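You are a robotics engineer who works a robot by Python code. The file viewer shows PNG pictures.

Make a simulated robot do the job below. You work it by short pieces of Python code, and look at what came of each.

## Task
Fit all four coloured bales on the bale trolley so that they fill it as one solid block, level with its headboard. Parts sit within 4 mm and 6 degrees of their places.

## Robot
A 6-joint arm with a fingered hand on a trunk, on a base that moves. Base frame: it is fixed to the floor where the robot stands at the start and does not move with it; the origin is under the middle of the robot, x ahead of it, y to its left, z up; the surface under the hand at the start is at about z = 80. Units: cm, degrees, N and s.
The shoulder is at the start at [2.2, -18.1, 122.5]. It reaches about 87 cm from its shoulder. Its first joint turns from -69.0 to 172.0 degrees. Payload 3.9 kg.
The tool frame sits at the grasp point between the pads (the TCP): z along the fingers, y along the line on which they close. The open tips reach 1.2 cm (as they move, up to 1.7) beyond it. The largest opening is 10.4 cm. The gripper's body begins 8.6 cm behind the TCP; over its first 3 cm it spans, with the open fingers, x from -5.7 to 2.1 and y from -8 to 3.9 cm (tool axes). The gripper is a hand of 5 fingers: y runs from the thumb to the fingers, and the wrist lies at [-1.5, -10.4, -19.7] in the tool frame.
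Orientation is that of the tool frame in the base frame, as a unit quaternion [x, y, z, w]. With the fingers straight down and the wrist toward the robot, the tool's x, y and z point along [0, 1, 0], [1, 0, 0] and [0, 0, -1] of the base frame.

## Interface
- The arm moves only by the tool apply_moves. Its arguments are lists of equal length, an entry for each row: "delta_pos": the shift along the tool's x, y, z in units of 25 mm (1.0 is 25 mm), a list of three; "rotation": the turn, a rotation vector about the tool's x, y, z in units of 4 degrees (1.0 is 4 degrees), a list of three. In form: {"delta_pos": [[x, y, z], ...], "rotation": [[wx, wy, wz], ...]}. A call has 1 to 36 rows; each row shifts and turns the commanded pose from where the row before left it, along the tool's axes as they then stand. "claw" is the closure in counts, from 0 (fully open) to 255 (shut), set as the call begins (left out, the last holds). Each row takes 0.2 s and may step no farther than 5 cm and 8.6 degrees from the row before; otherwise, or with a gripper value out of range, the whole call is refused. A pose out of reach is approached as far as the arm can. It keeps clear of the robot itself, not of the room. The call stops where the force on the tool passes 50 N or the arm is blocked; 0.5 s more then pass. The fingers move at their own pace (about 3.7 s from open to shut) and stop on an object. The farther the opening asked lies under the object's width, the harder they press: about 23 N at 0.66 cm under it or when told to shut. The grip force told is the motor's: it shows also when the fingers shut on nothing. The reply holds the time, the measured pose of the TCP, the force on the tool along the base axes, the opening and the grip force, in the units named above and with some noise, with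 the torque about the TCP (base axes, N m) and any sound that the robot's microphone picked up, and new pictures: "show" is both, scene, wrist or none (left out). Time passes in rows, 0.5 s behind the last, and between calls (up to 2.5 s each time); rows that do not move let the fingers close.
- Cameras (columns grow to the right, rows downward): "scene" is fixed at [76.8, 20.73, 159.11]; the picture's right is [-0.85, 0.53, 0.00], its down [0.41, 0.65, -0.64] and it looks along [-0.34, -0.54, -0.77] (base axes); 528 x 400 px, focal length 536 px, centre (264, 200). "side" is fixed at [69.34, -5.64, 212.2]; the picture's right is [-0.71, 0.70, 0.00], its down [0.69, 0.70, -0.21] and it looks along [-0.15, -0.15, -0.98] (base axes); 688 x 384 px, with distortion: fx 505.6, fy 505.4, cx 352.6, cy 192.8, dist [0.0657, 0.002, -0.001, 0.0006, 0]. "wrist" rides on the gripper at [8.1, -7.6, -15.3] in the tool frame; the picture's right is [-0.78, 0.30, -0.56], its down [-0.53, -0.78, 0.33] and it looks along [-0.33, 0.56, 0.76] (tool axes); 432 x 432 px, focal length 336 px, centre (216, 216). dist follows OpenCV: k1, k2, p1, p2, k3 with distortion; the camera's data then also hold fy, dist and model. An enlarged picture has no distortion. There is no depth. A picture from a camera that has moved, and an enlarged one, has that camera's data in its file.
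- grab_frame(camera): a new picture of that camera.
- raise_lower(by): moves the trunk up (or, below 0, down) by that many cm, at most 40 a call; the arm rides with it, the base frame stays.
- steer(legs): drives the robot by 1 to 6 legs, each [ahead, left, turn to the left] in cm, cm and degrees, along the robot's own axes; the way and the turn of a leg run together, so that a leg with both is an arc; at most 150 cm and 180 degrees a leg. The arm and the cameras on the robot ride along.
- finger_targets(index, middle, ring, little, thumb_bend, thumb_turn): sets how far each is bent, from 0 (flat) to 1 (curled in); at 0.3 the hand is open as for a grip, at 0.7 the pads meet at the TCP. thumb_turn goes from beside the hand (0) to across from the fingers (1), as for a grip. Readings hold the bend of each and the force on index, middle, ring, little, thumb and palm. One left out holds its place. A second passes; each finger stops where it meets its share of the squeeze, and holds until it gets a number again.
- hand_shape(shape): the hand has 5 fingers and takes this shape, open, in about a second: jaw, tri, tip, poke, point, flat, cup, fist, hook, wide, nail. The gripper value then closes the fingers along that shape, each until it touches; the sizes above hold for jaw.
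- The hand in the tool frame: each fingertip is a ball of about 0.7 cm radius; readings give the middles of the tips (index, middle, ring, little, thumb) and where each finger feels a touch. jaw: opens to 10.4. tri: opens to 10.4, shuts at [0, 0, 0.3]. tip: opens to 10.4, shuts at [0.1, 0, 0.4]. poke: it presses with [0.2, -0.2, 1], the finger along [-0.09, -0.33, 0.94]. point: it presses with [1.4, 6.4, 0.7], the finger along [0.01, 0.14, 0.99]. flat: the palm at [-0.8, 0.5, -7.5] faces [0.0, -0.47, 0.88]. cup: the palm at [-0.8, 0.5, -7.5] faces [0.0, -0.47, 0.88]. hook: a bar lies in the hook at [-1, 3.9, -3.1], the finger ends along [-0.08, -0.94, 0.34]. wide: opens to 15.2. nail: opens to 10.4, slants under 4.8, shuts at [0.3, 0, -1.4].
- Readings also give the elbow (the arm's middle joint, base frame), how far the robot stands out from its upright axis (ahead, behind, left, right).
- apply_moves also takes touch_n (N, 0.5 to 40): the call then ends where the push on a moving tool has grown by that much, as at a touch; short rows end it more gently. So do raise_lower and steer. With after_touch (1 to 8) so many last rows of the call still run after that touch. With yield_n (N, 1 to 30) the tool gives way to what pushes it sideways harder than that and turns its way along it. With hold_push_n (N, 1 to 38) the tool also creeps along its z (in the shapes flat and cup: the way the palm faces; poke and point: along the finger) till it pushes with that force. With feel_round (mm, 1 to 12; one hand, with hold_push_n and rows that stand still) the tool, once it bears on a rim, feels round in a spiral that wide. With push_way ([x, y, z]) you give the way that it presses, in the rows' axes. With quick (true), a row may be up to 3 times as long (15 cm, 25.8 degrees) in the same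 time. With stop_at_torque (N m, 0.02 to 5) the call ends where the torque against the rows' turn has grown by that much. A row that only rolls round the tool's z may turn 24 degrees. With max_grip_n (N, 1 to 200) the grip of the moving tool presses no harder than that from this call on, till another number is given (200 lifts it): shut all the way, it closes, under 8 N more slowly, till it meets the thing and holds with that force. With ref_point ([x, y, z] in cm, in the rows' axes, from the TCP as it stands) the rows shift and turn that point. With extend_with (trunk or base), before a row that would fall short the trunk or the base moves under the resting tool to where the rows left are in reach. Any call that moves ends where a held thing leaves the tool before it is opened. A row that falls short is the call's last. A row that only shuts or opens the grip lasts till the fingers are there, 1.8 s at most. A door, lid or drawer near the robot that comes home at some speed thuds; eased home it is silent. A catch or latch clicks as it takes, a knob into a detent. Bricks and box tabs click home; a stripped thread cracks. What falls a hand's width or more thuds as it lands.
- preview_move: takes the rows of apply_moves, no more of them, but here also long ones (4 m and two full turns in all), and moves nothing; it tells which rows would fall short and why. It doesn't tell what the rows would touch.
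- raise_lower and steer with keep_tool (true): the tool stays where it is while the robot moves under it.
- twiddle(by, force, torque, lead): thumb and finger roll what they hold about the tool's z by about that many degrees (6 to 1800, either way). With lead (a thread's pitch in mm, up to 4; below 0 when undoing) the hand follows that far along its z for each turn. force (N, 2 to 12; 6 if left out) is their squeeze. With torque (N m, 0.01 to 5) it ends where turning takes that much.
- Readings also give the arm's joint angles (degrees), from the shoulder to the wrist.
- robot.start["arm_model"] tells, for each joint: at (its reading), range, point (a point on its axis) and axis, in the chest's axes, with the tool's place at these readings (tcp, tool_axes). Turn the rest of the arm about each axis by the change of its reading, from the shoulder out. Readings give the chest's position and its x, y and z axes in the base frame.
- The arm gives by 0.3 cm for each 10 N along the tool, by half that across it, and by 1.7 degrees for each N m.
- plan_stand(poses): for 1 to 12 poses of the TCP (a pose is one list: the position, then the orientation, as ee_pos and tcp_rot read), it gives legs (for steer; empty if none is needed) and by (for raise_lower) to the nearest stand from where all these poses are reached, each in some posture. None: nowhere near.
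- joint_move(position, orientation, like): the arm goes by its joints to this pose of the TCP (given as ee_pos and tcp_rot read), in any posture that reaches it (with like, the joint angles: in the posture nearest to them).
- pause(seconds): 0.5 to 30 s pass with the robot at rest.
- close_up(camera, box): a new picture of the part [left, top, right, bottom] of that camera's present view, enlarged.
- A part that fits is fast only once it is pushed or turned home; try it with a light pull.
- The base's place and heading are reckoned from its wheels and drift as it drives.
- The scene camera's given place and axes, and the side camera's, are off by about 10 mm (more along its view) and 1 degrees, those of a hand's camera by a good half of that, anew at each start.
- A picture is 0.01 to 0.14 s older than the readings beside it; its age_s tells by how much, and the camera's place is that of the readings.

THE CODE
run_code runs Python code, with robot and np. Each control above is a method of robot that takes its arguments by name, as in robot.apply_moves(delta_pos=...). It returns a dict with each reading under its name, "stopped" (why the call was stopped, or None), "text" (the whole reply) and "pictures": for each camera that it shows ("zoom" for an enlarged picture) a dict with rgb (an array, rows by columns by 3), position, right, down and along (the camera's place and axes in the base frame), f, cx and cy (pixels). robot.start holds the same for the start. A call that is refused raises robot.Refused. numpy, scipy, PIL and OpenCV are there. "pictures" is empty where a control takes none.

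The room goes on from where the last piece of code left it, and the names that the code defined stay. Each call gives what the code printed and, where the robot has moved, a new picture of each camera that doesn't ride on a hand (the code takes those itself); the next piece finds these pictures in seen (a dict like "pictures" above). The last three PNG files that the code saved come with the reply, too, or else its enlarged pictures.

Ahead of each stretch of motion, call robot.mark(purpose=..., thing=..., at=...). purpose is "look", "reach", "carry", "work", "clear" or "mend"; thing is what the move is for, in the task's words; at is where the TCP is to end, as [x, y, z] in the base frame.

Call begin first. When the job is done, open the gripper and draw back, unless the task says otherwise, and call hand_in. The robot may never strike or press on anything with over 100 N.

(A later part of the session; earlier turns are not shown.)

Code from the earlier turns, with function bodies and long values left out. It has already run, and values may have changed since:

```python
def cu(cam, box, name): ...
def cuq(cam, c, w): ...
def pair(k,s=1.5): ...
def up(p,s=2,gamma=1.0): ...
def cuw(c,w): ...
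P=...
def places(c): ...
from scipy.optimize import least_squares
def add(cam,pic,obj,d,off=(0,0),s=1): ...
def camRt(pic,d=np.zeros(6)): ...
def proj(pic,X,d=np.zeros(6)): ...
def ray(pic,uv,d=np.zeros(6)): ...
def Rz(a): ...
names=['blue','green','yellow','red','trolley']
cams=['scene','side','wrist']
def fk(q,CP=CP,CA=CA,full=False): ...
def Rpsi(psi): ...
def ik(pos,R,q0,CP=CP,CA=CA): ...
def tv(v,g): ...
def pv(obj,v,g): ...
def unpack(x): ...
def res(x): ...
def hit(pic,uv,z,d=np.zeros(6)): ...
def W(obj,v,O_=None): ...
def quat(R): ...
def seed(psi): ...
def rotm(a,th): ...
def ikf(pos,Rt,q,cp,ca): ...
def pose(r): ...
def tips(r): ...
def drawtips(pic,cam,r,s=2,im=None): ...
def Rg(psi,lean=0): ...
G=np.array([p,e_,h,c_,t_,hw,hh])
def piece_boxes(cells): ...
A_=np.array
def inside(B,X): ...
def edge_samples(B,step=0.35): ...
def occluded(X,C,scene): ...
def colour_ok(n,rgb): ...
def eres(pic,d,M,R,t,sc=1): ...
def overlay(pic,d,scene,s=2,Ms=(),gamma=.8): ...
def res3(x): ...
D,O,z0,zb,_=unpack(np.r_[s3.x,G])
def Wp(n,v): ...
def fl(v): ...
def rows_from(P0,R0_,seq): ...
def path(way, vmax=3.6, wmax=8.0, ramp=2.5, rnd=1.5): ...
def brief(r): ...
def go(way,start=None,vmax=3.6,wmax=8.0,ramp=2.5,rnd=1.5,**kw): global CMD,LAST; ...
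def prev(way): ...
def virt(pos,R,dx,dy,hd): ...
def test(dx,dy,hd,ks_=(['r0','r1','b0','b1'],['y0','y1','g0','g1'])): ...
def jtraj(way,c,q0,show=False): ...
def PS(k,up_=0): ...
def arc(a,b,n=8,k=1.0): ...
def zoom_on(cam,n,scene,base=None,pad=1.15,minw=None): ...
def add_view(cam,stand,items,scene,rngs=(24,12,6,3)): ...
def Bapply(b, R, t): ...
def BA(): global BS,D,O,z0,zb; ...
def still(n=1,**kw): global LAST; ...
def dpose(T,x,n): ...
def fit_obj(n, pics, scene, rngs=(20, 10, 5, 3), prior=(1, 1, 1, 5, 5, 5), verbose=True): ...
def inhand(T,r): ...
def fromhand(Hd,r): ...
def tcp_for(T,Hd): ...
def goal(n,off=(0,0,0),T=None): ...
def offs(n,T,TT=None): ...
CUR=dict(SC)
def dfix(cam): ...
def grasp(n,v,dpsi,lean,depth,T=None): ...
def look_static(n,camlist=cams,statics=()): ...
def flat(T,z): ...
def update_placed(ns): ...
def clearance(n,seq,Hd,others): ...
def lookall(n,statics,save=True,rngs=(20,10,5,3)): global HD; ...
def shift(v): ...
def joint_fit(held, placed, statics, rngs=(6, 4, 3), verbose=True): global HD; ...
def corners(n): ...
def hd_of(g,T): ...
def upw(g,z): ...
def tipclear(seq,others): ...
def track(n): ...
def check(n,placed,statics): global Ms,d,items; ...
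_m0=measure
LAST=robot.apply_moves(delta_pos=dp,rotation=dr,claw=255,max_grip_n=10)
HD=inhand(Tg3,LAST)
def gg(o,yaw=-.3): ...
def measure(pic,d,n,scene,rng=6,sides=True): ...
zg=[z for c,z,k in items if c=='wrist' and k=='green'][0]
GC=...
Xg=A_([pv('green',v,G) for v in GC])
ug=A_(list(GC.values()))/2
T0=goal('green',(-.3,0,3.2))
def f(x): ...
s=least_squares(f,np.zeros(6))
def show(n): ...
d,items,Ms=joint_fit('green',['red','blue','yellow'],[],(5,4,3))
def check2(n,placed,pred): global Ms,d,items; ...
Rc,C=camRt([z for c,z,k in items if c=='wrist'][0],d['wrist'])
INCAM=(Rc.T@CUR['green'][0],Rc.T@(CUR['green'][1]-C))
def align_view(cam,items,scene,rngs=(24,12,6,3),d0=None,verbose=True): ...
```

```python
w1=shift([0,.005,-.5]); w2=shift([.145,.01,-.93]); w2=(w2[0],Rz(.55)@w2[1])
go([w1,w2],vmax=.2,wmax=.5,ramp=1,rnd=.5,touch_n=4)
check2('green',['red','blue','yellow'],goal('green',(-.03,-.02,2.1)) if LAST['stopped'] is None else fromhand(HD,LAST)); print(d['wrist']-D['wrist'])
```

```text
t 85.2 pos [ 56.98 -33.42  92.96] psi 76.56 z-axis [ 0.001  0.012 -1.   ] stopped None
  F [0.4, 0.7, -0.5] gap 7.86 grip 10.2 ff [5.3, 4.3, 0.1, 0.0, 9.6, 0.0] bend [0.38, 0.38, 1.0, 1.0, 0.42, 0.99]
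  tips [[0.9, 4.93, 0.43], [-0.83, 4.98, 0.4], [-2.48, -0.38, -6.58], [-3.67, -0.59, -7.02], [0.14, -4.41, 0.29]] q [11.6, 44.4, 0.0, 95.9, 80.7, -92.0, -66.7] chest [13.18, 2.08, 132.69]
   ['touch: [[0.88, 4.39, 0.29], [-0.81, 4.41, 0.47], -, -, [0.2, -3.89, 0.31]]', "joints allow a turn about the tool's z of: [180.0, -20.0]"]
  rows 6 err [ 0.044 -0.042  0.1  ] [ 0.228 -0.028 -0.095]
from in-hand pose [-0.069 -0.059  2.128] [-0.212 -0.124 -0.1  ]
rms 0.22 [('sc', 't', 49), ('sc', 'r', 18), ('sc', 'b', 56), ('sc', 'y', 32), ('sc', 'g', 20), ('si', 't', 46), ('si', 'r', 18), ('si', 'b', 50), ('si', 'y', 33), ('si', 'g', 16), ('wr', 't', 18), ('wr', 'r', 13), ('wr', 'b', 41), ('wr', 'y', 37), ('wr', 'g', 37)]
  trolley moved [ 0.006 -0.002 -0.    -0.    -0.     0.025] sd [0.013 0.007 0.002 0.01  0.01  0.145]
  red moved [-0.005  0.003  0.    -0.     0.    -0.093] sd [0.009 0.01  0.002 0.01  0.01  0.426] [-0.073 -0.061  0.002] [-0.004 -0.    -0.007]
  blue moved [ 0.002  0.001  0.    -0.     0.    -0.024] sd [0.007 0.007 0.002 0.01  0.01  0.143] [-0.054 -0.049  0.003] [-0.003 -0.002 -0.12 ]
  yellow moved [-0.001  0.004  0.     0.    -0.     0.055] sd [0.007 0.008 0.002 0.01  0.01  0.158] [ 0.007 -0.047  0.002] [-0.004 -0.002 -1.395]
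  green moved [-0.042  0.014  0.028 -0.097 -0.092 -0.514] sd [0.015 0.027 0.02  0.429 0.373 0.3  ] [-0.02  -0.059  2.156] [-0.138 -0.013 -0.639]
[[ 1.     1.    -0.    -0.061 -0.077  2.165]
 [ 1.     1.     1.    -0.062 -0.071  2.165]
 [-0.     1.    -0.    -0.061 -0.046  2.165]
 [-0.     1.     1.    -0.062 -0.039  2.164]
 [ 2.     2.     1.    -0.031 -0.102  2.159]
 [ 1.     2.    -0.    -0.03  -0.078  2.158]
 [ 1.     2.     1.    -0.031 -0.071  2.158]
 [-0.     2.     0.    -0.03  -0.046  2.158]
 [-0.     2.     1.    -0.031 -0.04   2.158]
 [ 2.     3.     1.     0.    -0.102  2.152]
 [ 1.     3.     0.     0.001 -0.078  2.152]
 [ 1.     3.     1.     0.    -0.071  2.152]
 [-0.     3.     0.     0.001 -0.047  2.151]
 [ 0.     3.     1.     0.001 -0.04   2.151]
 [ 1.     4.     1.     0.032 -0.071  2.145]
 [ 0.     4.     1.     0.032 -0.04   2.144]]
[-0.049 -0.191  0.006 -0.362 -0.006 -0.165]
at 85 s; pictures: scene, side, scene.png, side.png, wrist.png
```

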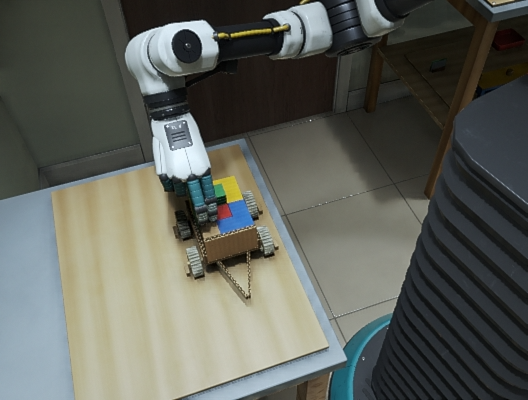

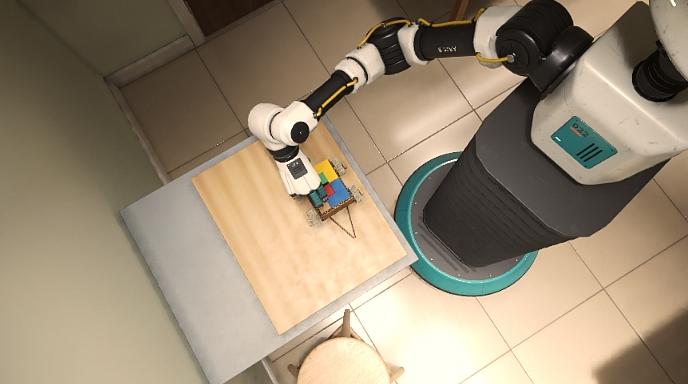

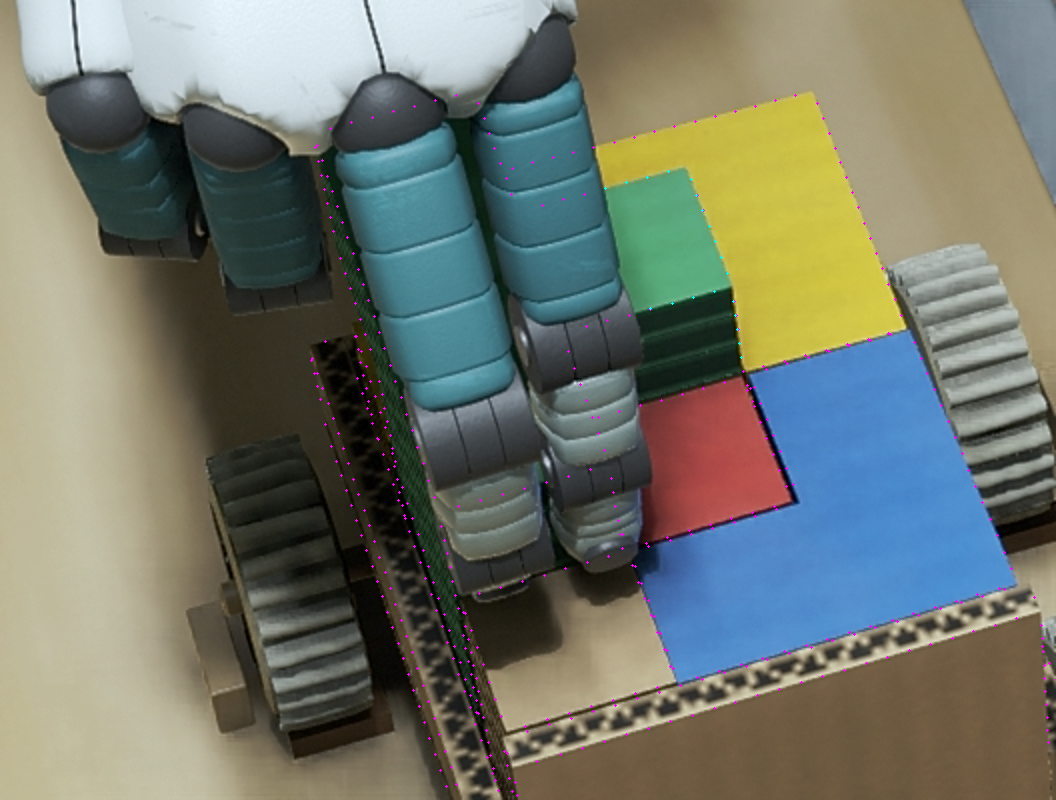

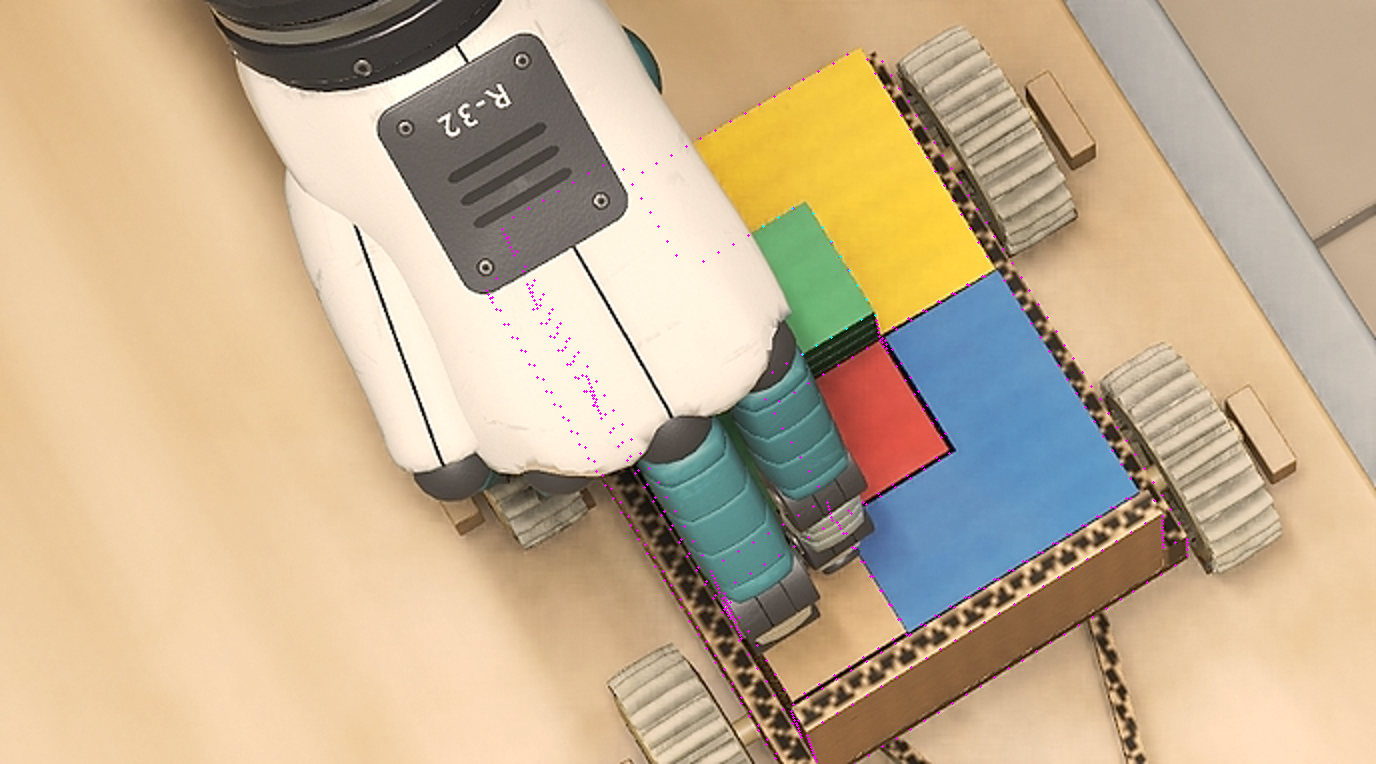

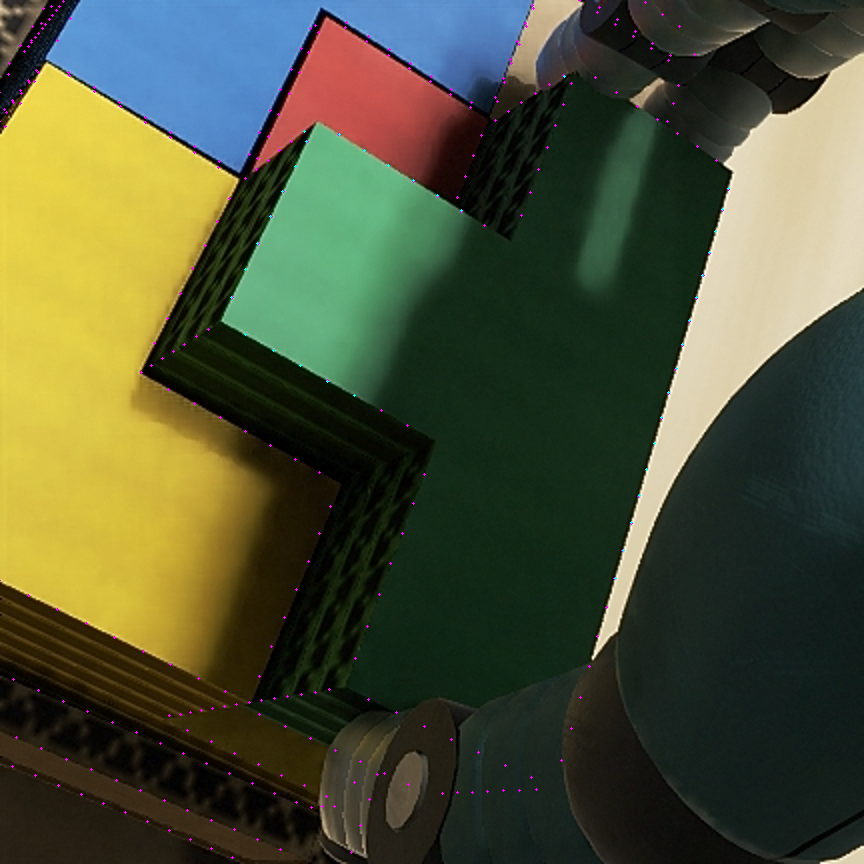

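```python
go([shift([.03,.02,-.25]),shift([.03,.03,-.75])],vmax=.2,wmax=.5,ramp=1,rnd=.5,touch_n=4)
check2('green',['red','blue','yellow'],goal('green',(-.03,-.02,1.4)) if LAST['stopped'] is None else fromhand(HD,LAST)); print(d['wrist']-D['wrist'])
```

```text
t 87.0 pos [ 56.91 -33.29  92.14] psi 76.56 z-axis [ 0.001  0.012 -1.   ] stopped None
  F [-1.2, -1.5, 0.6] gap 7.86 grip 10.3 ff [5.0, 5.3, 0.0, 0.1, 9.9, 0.1] bend [0.38, 0.38, 1.0, 1.0, 0.42, 0.99]
  tips [[0.87, 4.77, 0.45], [-0.83, 4.98, 0.4], [-2.48, -0.38, -6.58], [-3.67, -0.59, -7.02], [-0.08, -4.33, 0.29]] q [11.3, 43.6, 0.0, 95.0, 80.0, -91.7, -67.7] chest [13.17, 2.08, 132.69]
   ['touch: [[0.8, 4.47, 0.45], [-0.87, 4.56, 0.48], -, -, [-0.13, -4.01, 0.4]]', "joints allow a turn about the tool's z of: [180.0, -20.0]"]
  rows 5 err [-0.034  0.153 -0.07 ] [0. 0. 0.]
from in-hand pose [-0.022 -0.029  1.358] [-0.185  0.012 -0.174]
rms 0.22 [('sc', 't', 42), ('sc', 'r', 18), ('sc', 'b', 55), ('sc', 'y', 33), ('sc', 'g', 16), ('si', 't', 46), ('si', 'r', 17), ('si', 'b', 50), ('si', 'y', 34), ('si', 'g', 15), ('wr', 't', 12), ('wr', 'r', 13), ('wr', 'b', 40), ('wr', 'y', 37), ('wr', 'g', 35)]
  trolley moved [ 0.004 -0.004 -0.    -0.    -0.    -0.04 ] sd [0.014 0.007 0.002 0.01  0.01  0.143]
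  red moved [-0.022  0.008  0.    -0.    -0.    -0.579] sd [0.01  0.01  0.002 0.01  0.01  0.527] [-0.045 -0.064  0.002] [-0.004 -0.    -0.545]
  blue moved [ 0.005 -0.004 -0.    -0.     0.    -0.062] sd [0.007 0.007 0.002 0.01  0.01  0.144] [-0.055 -0.047  0.003] [-0.003 -0.002 -0.142]
  yellow moved [0.006 0.01  0.    0.    0.    0.637] sd [0.007 0.008 0.002 0.01  0.01  0.161] [ 0.002 -0.058  0.002] [-0.004 -0.002 -0.717]
  green moved [ 0.02  -0.003 -0.002 -0.137 -0.315  0.325] sd [0.018 0.032 0.025 0.47  0.45  0.33 ] [-0.036 -0.036  1.357] [-0.121  0.348  0.191]
[[ 1.     1.    -0.    -0.043 -0.04   1.359]
 [ 1.     1.     1.    -0.026 -0.034  1.359]
 [-0.     1.     0.    -0.043 -0.049  1.376]
 [ 0.     1.     1.    -0.026 -0.043  1.376]
 [ 2.     2.     1.    -0.035 -0.025  1.336]
 [ 1.     2.     0.    -0.052 -0.04   1.353]
 [ 1.     2.     1.    -0.035 -0.034  1.353]
 [-0.     2.    -0.    -0.052 -0.049  1.37 ]
 [-0.     2.     1.    -0.035 -0.044  1.37 ]
 [ 2.     3.     1.    -0.045 -0.025  1.33 ]
 [ 1.     3.    -0.    -0.062 -0.04   1.348]
 [ 1.     3.     1.    -0.045 -0.034  1.347]
 [ 0.     3.    -0.    -0.062 -0.049  1.365]
 [-0.     3.     1.    -0.045 -0.044  1.365]
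 [ 1.     4.     1.    -0.054 -0.034  1.342]
 [ 0.     4.     1.    -0.054 -0.044  1.359]]
[-0.008 -0.19   0.027 -0.341 -0.14  -0.07 ]
at 87 s; pictures: scene, side, scene.png, side.png, wrist.png
```

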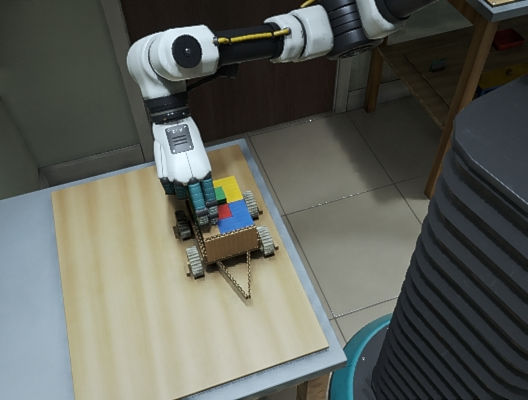

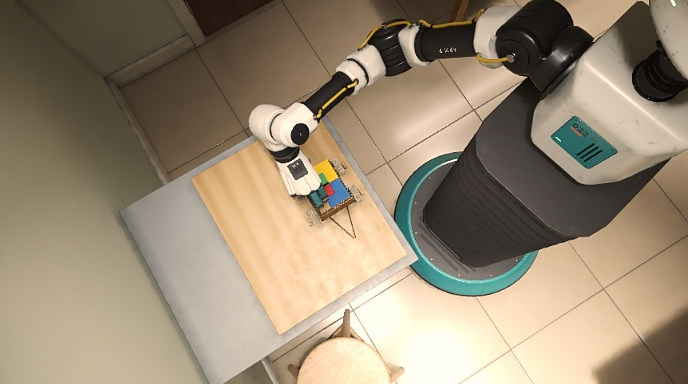

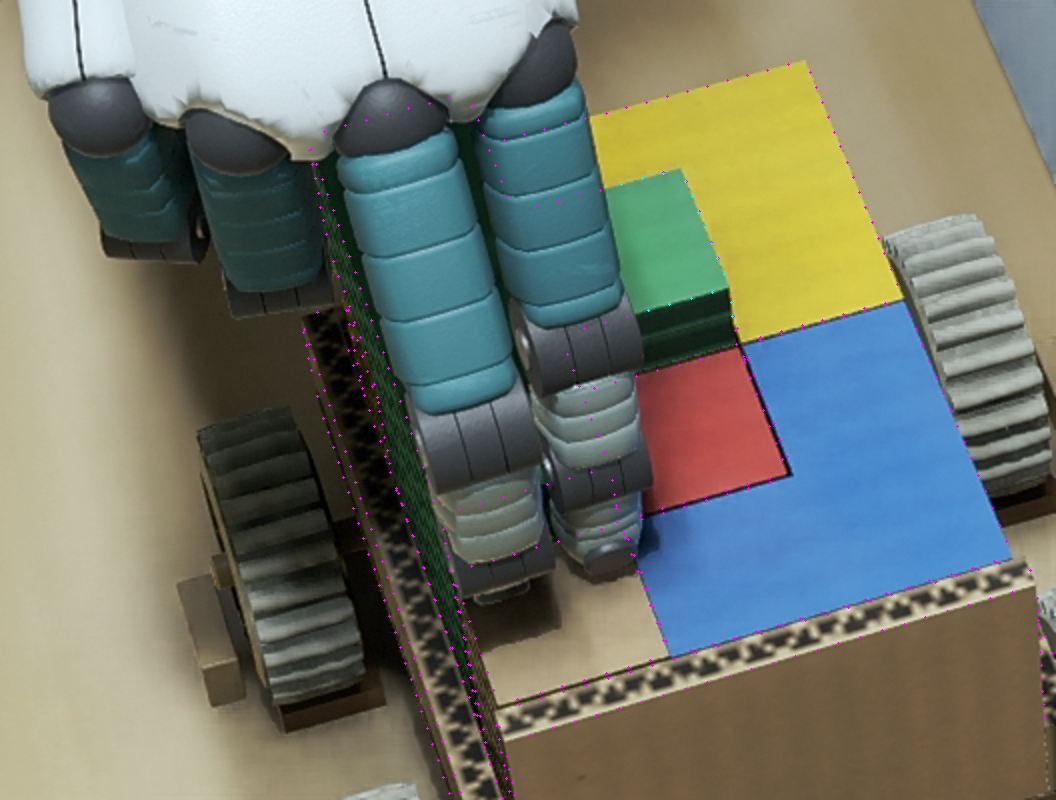

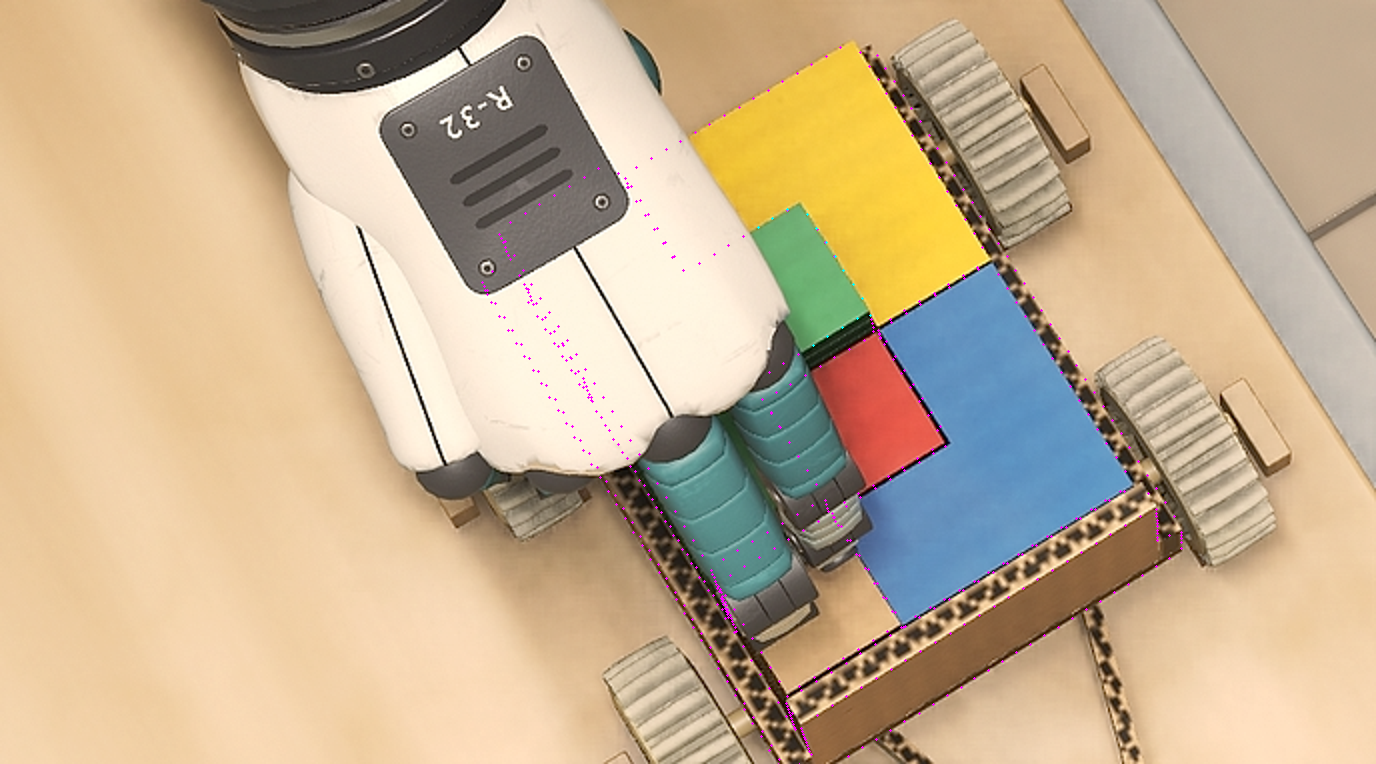

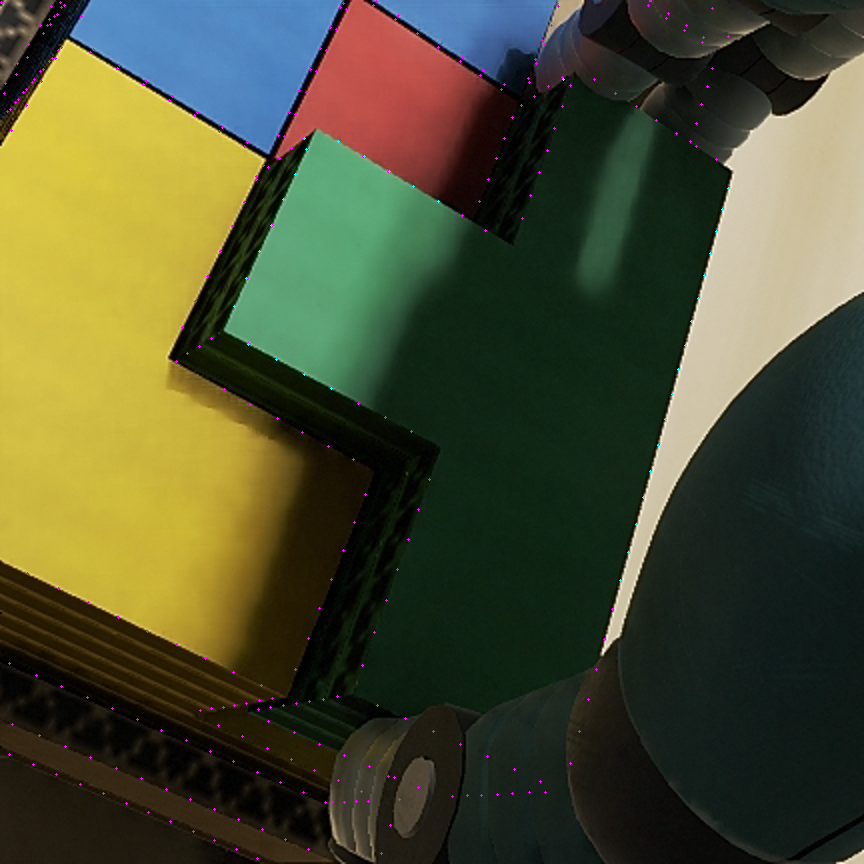

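```python
robot.mark(purpose='clear',thing='green bale',at=fl(pose(LAST)[0]))
still(1,claw=30)
CUR['green']=goal('green')
for c in cams:
    z=zoom_on(c,'trolley',CUR); up(z,2,.8).save(f'{c}.png')
```

```text
t 88.3 pos [ 56.91 -33.29  92.13] psi 76.56 z-axis [ 0.001  0.012 -1.   ] stopped None
  F [0.8, -0.6, 1.1] gap 9.09 grip 0.1 ff [0.0, 0.0, 0.0, 0.0, 0.0, 0.0] bend [0.35, 0.34, 0.96, 0.97, 0.36, 0.98]
  tips [[0.84, 5.29, 0.4], [-0.78, 5.29, 0.38], [-2.5, -0.83, -5.79], [-3.71, -0.69, -6.28], [0.03, -5.3, 0.34]] q [11.3, 43.6, 0.0, 95.0, 79.9, -91.7, -67.7] chest [13.18, 2.09, 132.69]
   ['mean force: [-0.14, 0.12, 0.16]', "joints allow a turn about the tool's z of: [180.0, -20.0]"]
at 88 s; pictures: scene, side, scene.png, side.png, wrist.png
```

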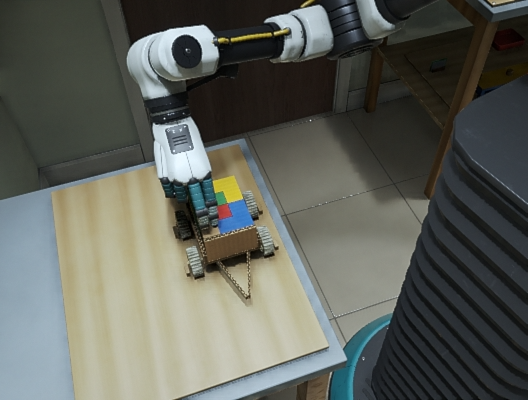

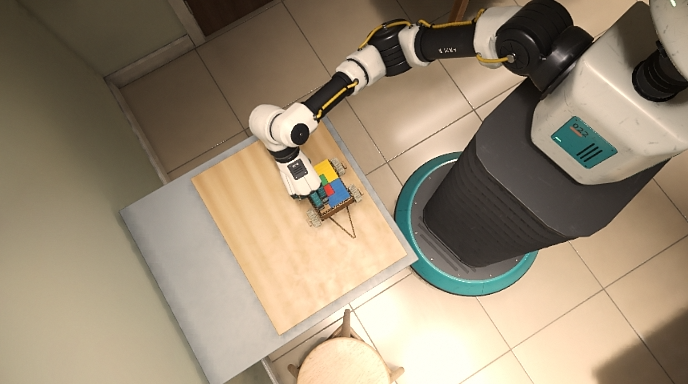

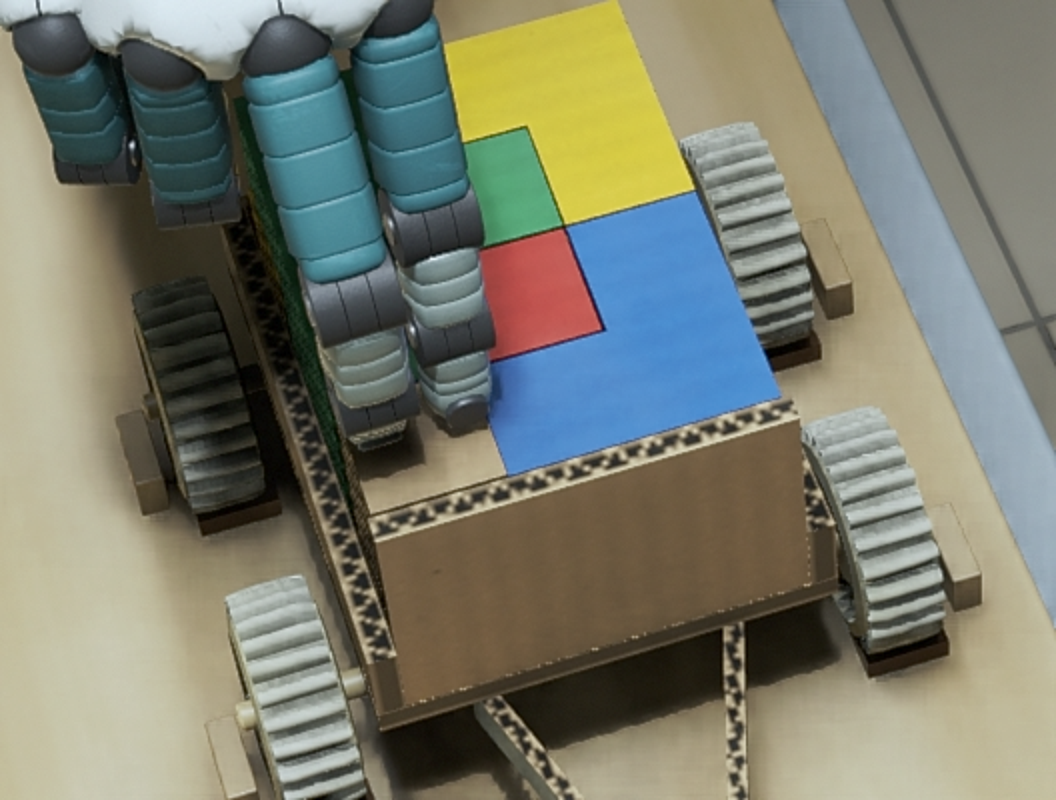

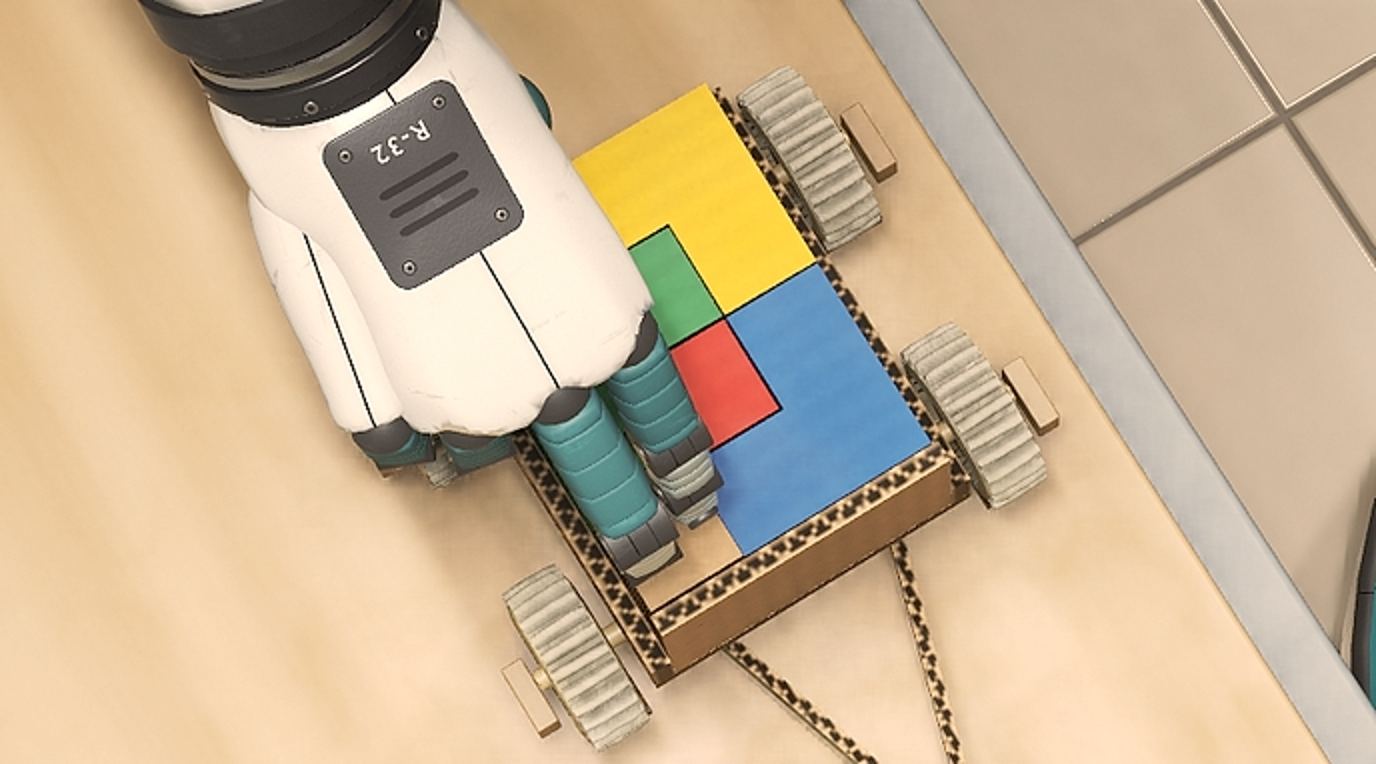

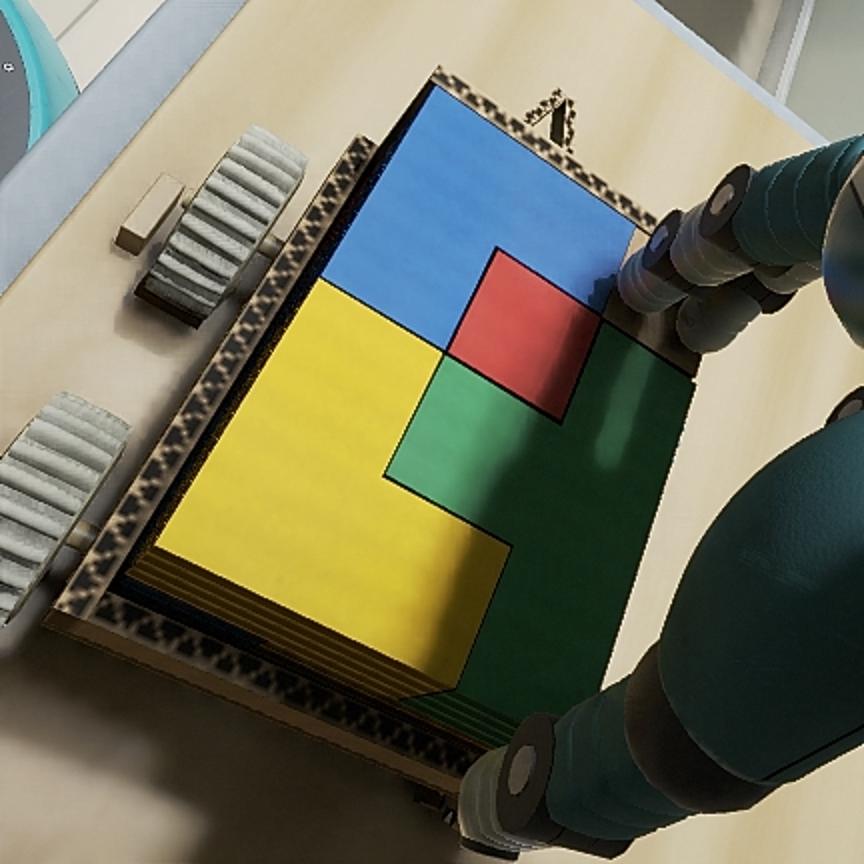

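```python
a=pose(LAST); end=(a[0]+[0,-8,14],Rz(-15)@a[1]); way=[upw(a,5),end]
dp,dr=rows_from(*a,way); tx=robot.preview_move(delta_pos=dp,rotation=dr)['text']; print(tx)
if tx.startswith('every'):
    robot.mark(purpose='clear',thing='green bale',at=fl(end[0]))
    go(way,vmax=2.6,claw=0)
measure=_m0
d,items,Ms=joint_fit(None,['red','blue','yellow','green'],[])
for n in P:
    T,_=fit_obj(n,[(z,d[c]) for c,z,k in items if k==n],CUR,(5,3),verbose=False); print(n,*offs(n,T))
print(CUR['trolley'][1],np.degrees(np.arctan2(CUR['trolley'][0][1,0],CUR['trolley'][0][0,0])),O['trolley'])
for c in cams:
    z=zoom_on(c,names,CUR,pad=1.4); up(z,2,.8).save(f'{c}.png')
```

```text
every row is in reach
fingertips at the last pose, as now bent (base frame): [[58.6, -36.2, 105.8], [60.1, -37.0, 105.8], [58.7, -43.2, 111.9], [59.8, -43.7, 112.5], [54.4, -46.0, 105.8]]
t 90.8 pos [ 56.65 -41.43 106.28] psi 61.76 z-axis [ 0.007  0.011 -1.   ] stopped None
  F [0.2, -0.4, 0.0] gap 10.37 grip 0.0 ff [0.0, 0.1, 0.1, 0.1, 0.1, 0.0] bend [0.3, 0.3, 0.95, 0.96, 0.33, 0.97]
  tips [[0.91, 5.79, 0.37], [-0.84, 5.86, 0.32], [-2.36, -0.75, -5.61], [-3.55, -0.73, -6.19], [0.0, -5.88, 0.22]] q [10.2, 72.2, 0.0, 98.7, 103.6, -79.5, -52.9] chest [13.19, 2.03, 132.71]
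   ["joints allow a turn about the tool's z of: [10.0, -30.0]"]
  rows 10 err [-0.26 -0.14  0.15] [-0.029 -0.138  0.2  ]
rms 0.27 [('sc', 't', 53), ('sc', 'r', 28), ('sc', 'b', 58), ('sc', 'y', 58), ('sc', 'g', 49), ('si', 't', 53), ('si', 'r', 22), ('si', 'b', 51), ('si', 'y', 51), ('si', 'g', 49), ('wr', 't', 48), ('wr', 'r', 28), ('wr', 'b', 44), ('wr', 'y', 51), ('wr', 'g', 72)]
  trolley moved [-0.    -0.01  -0.    -0.     0.    -0.213] sd [0.01  0.006 0.002 0.01  0.01  0.118]
  red moved [ 0.008 -0.017 -0.    -0.     0.    -0.162] sd [0.011 0.012 0.002 0.01  0.01  0.466] [-0.052 -0.055  0.002] [-0.005  0.    -0.495]
  blue moved [ 0.003 -0.006  0.    -0.     0.    -0.075] sd [0.006 0.007 0.002 0.01  0.01  0.138] [-0.059 -0.042  0.003] [-0.003 -0.002 -0.004]
  yellow moved [-0.003 -0.007  0.    -0.     0.    -0.041] sd [0.005 0.005 0.002 0.01  0.01  0.114] [-0.012 -0.057  0.003] [-0.005 -0.001 -0.545]
  green moved [-0.02  -0.012  0.    -0.001  0.    -1.182] sd [0.007 0.006 0.002 0.01  0.01  0.109] [0.004 0.006 0.   ] [ 0.001  0.    -0.969]
blue [-0.054 -0.007  0.033] [ 0.533 -0.192  0.08 ]
green [0.002 0.015 0.004] [ 0.189  0.077 -0.996]
yellow [-0.012 -0.055  0.005] [ 0.053 -0.013 -0.544]
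red [-0.059 -0.023 -0.011] [ 0.402  0.112 -0.467]
[ 59.802 -26.752  85.424] 167.2506470097294 [ 59.676 -26.742 167.016]
at 91 s; pictures: scene, side, scene.png, side.png, wrist.png
```

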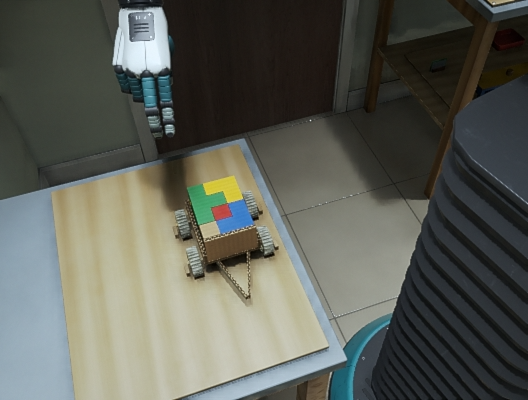

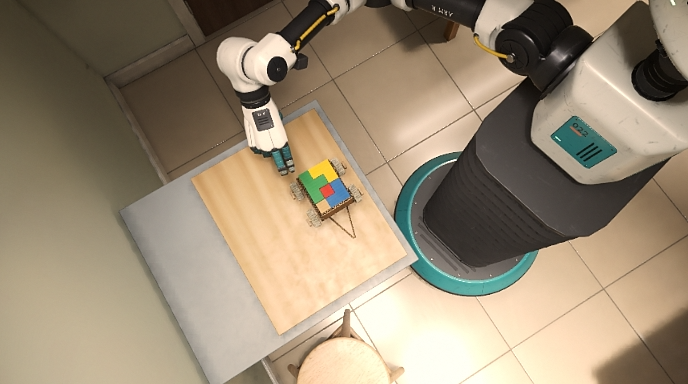

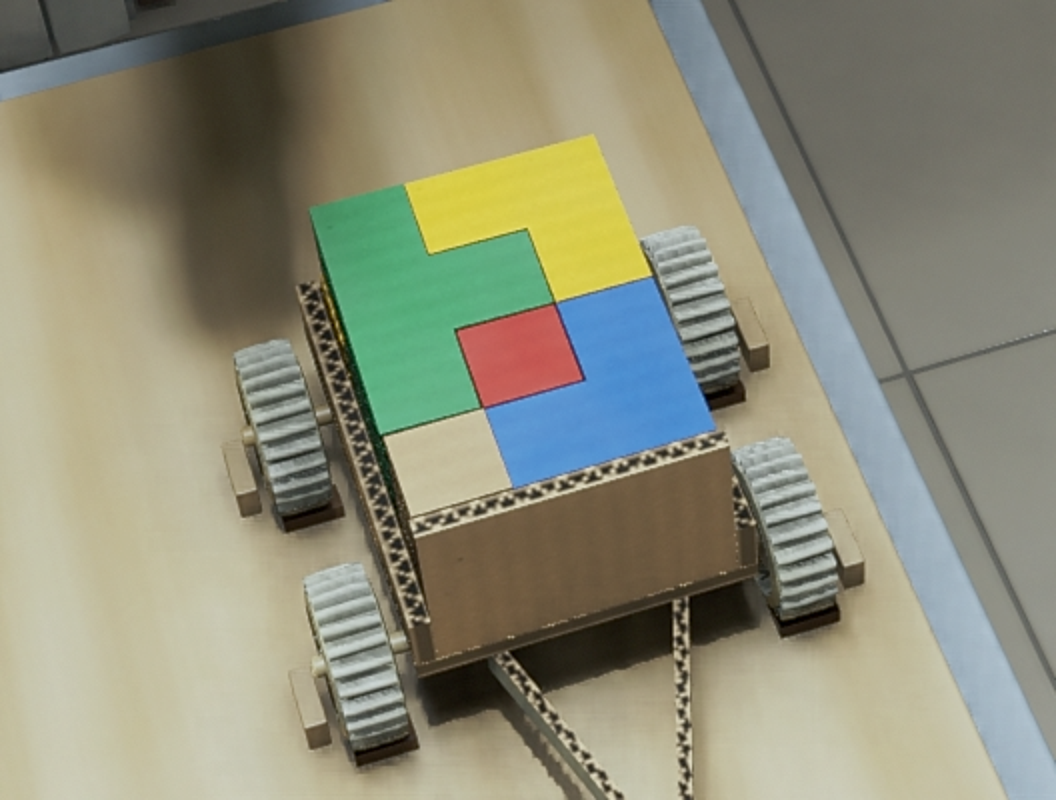

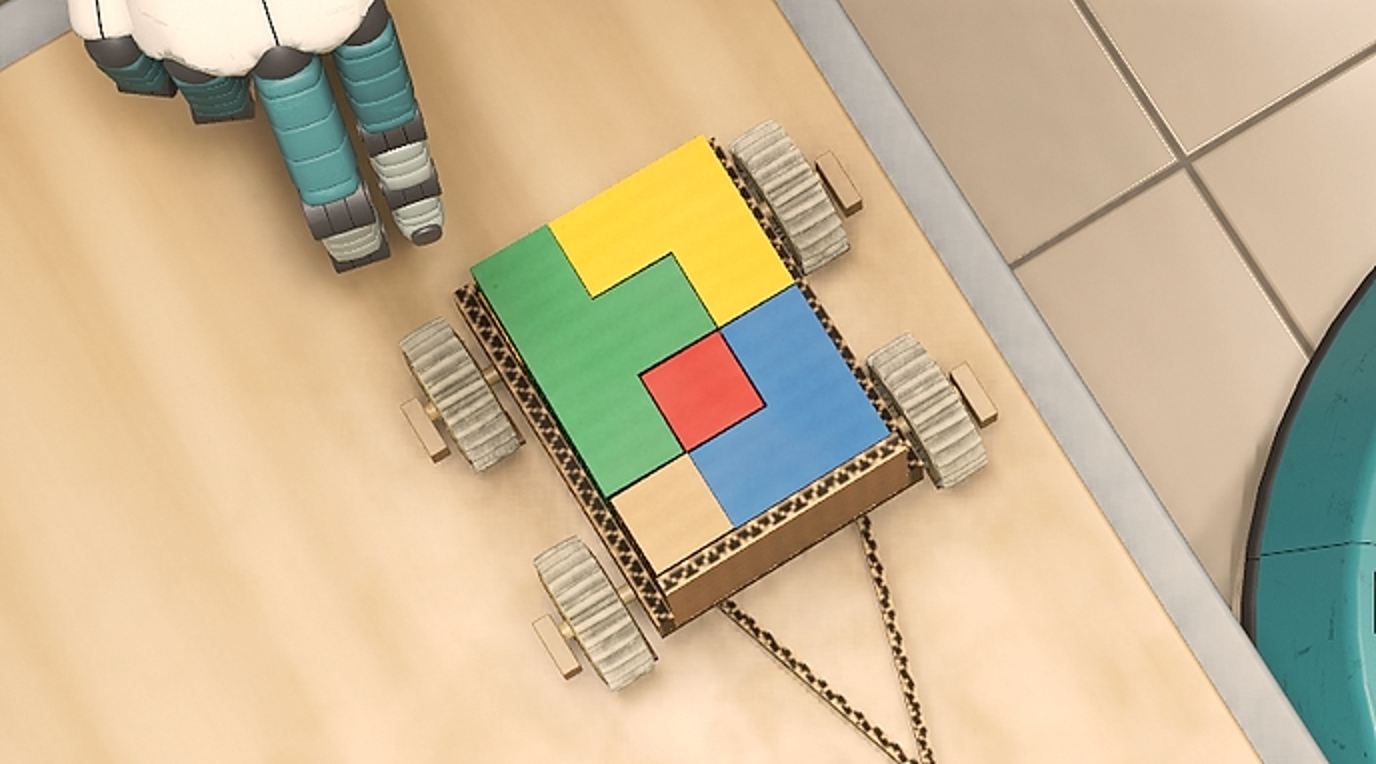

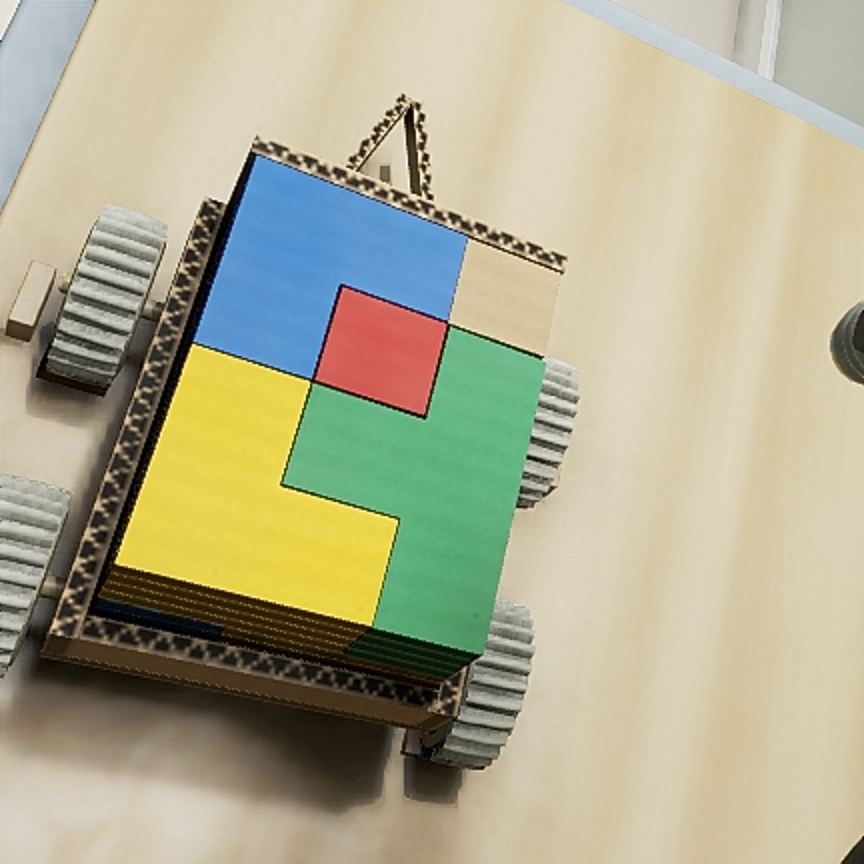

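Request:
hand_in()

```text
Handed in.
```

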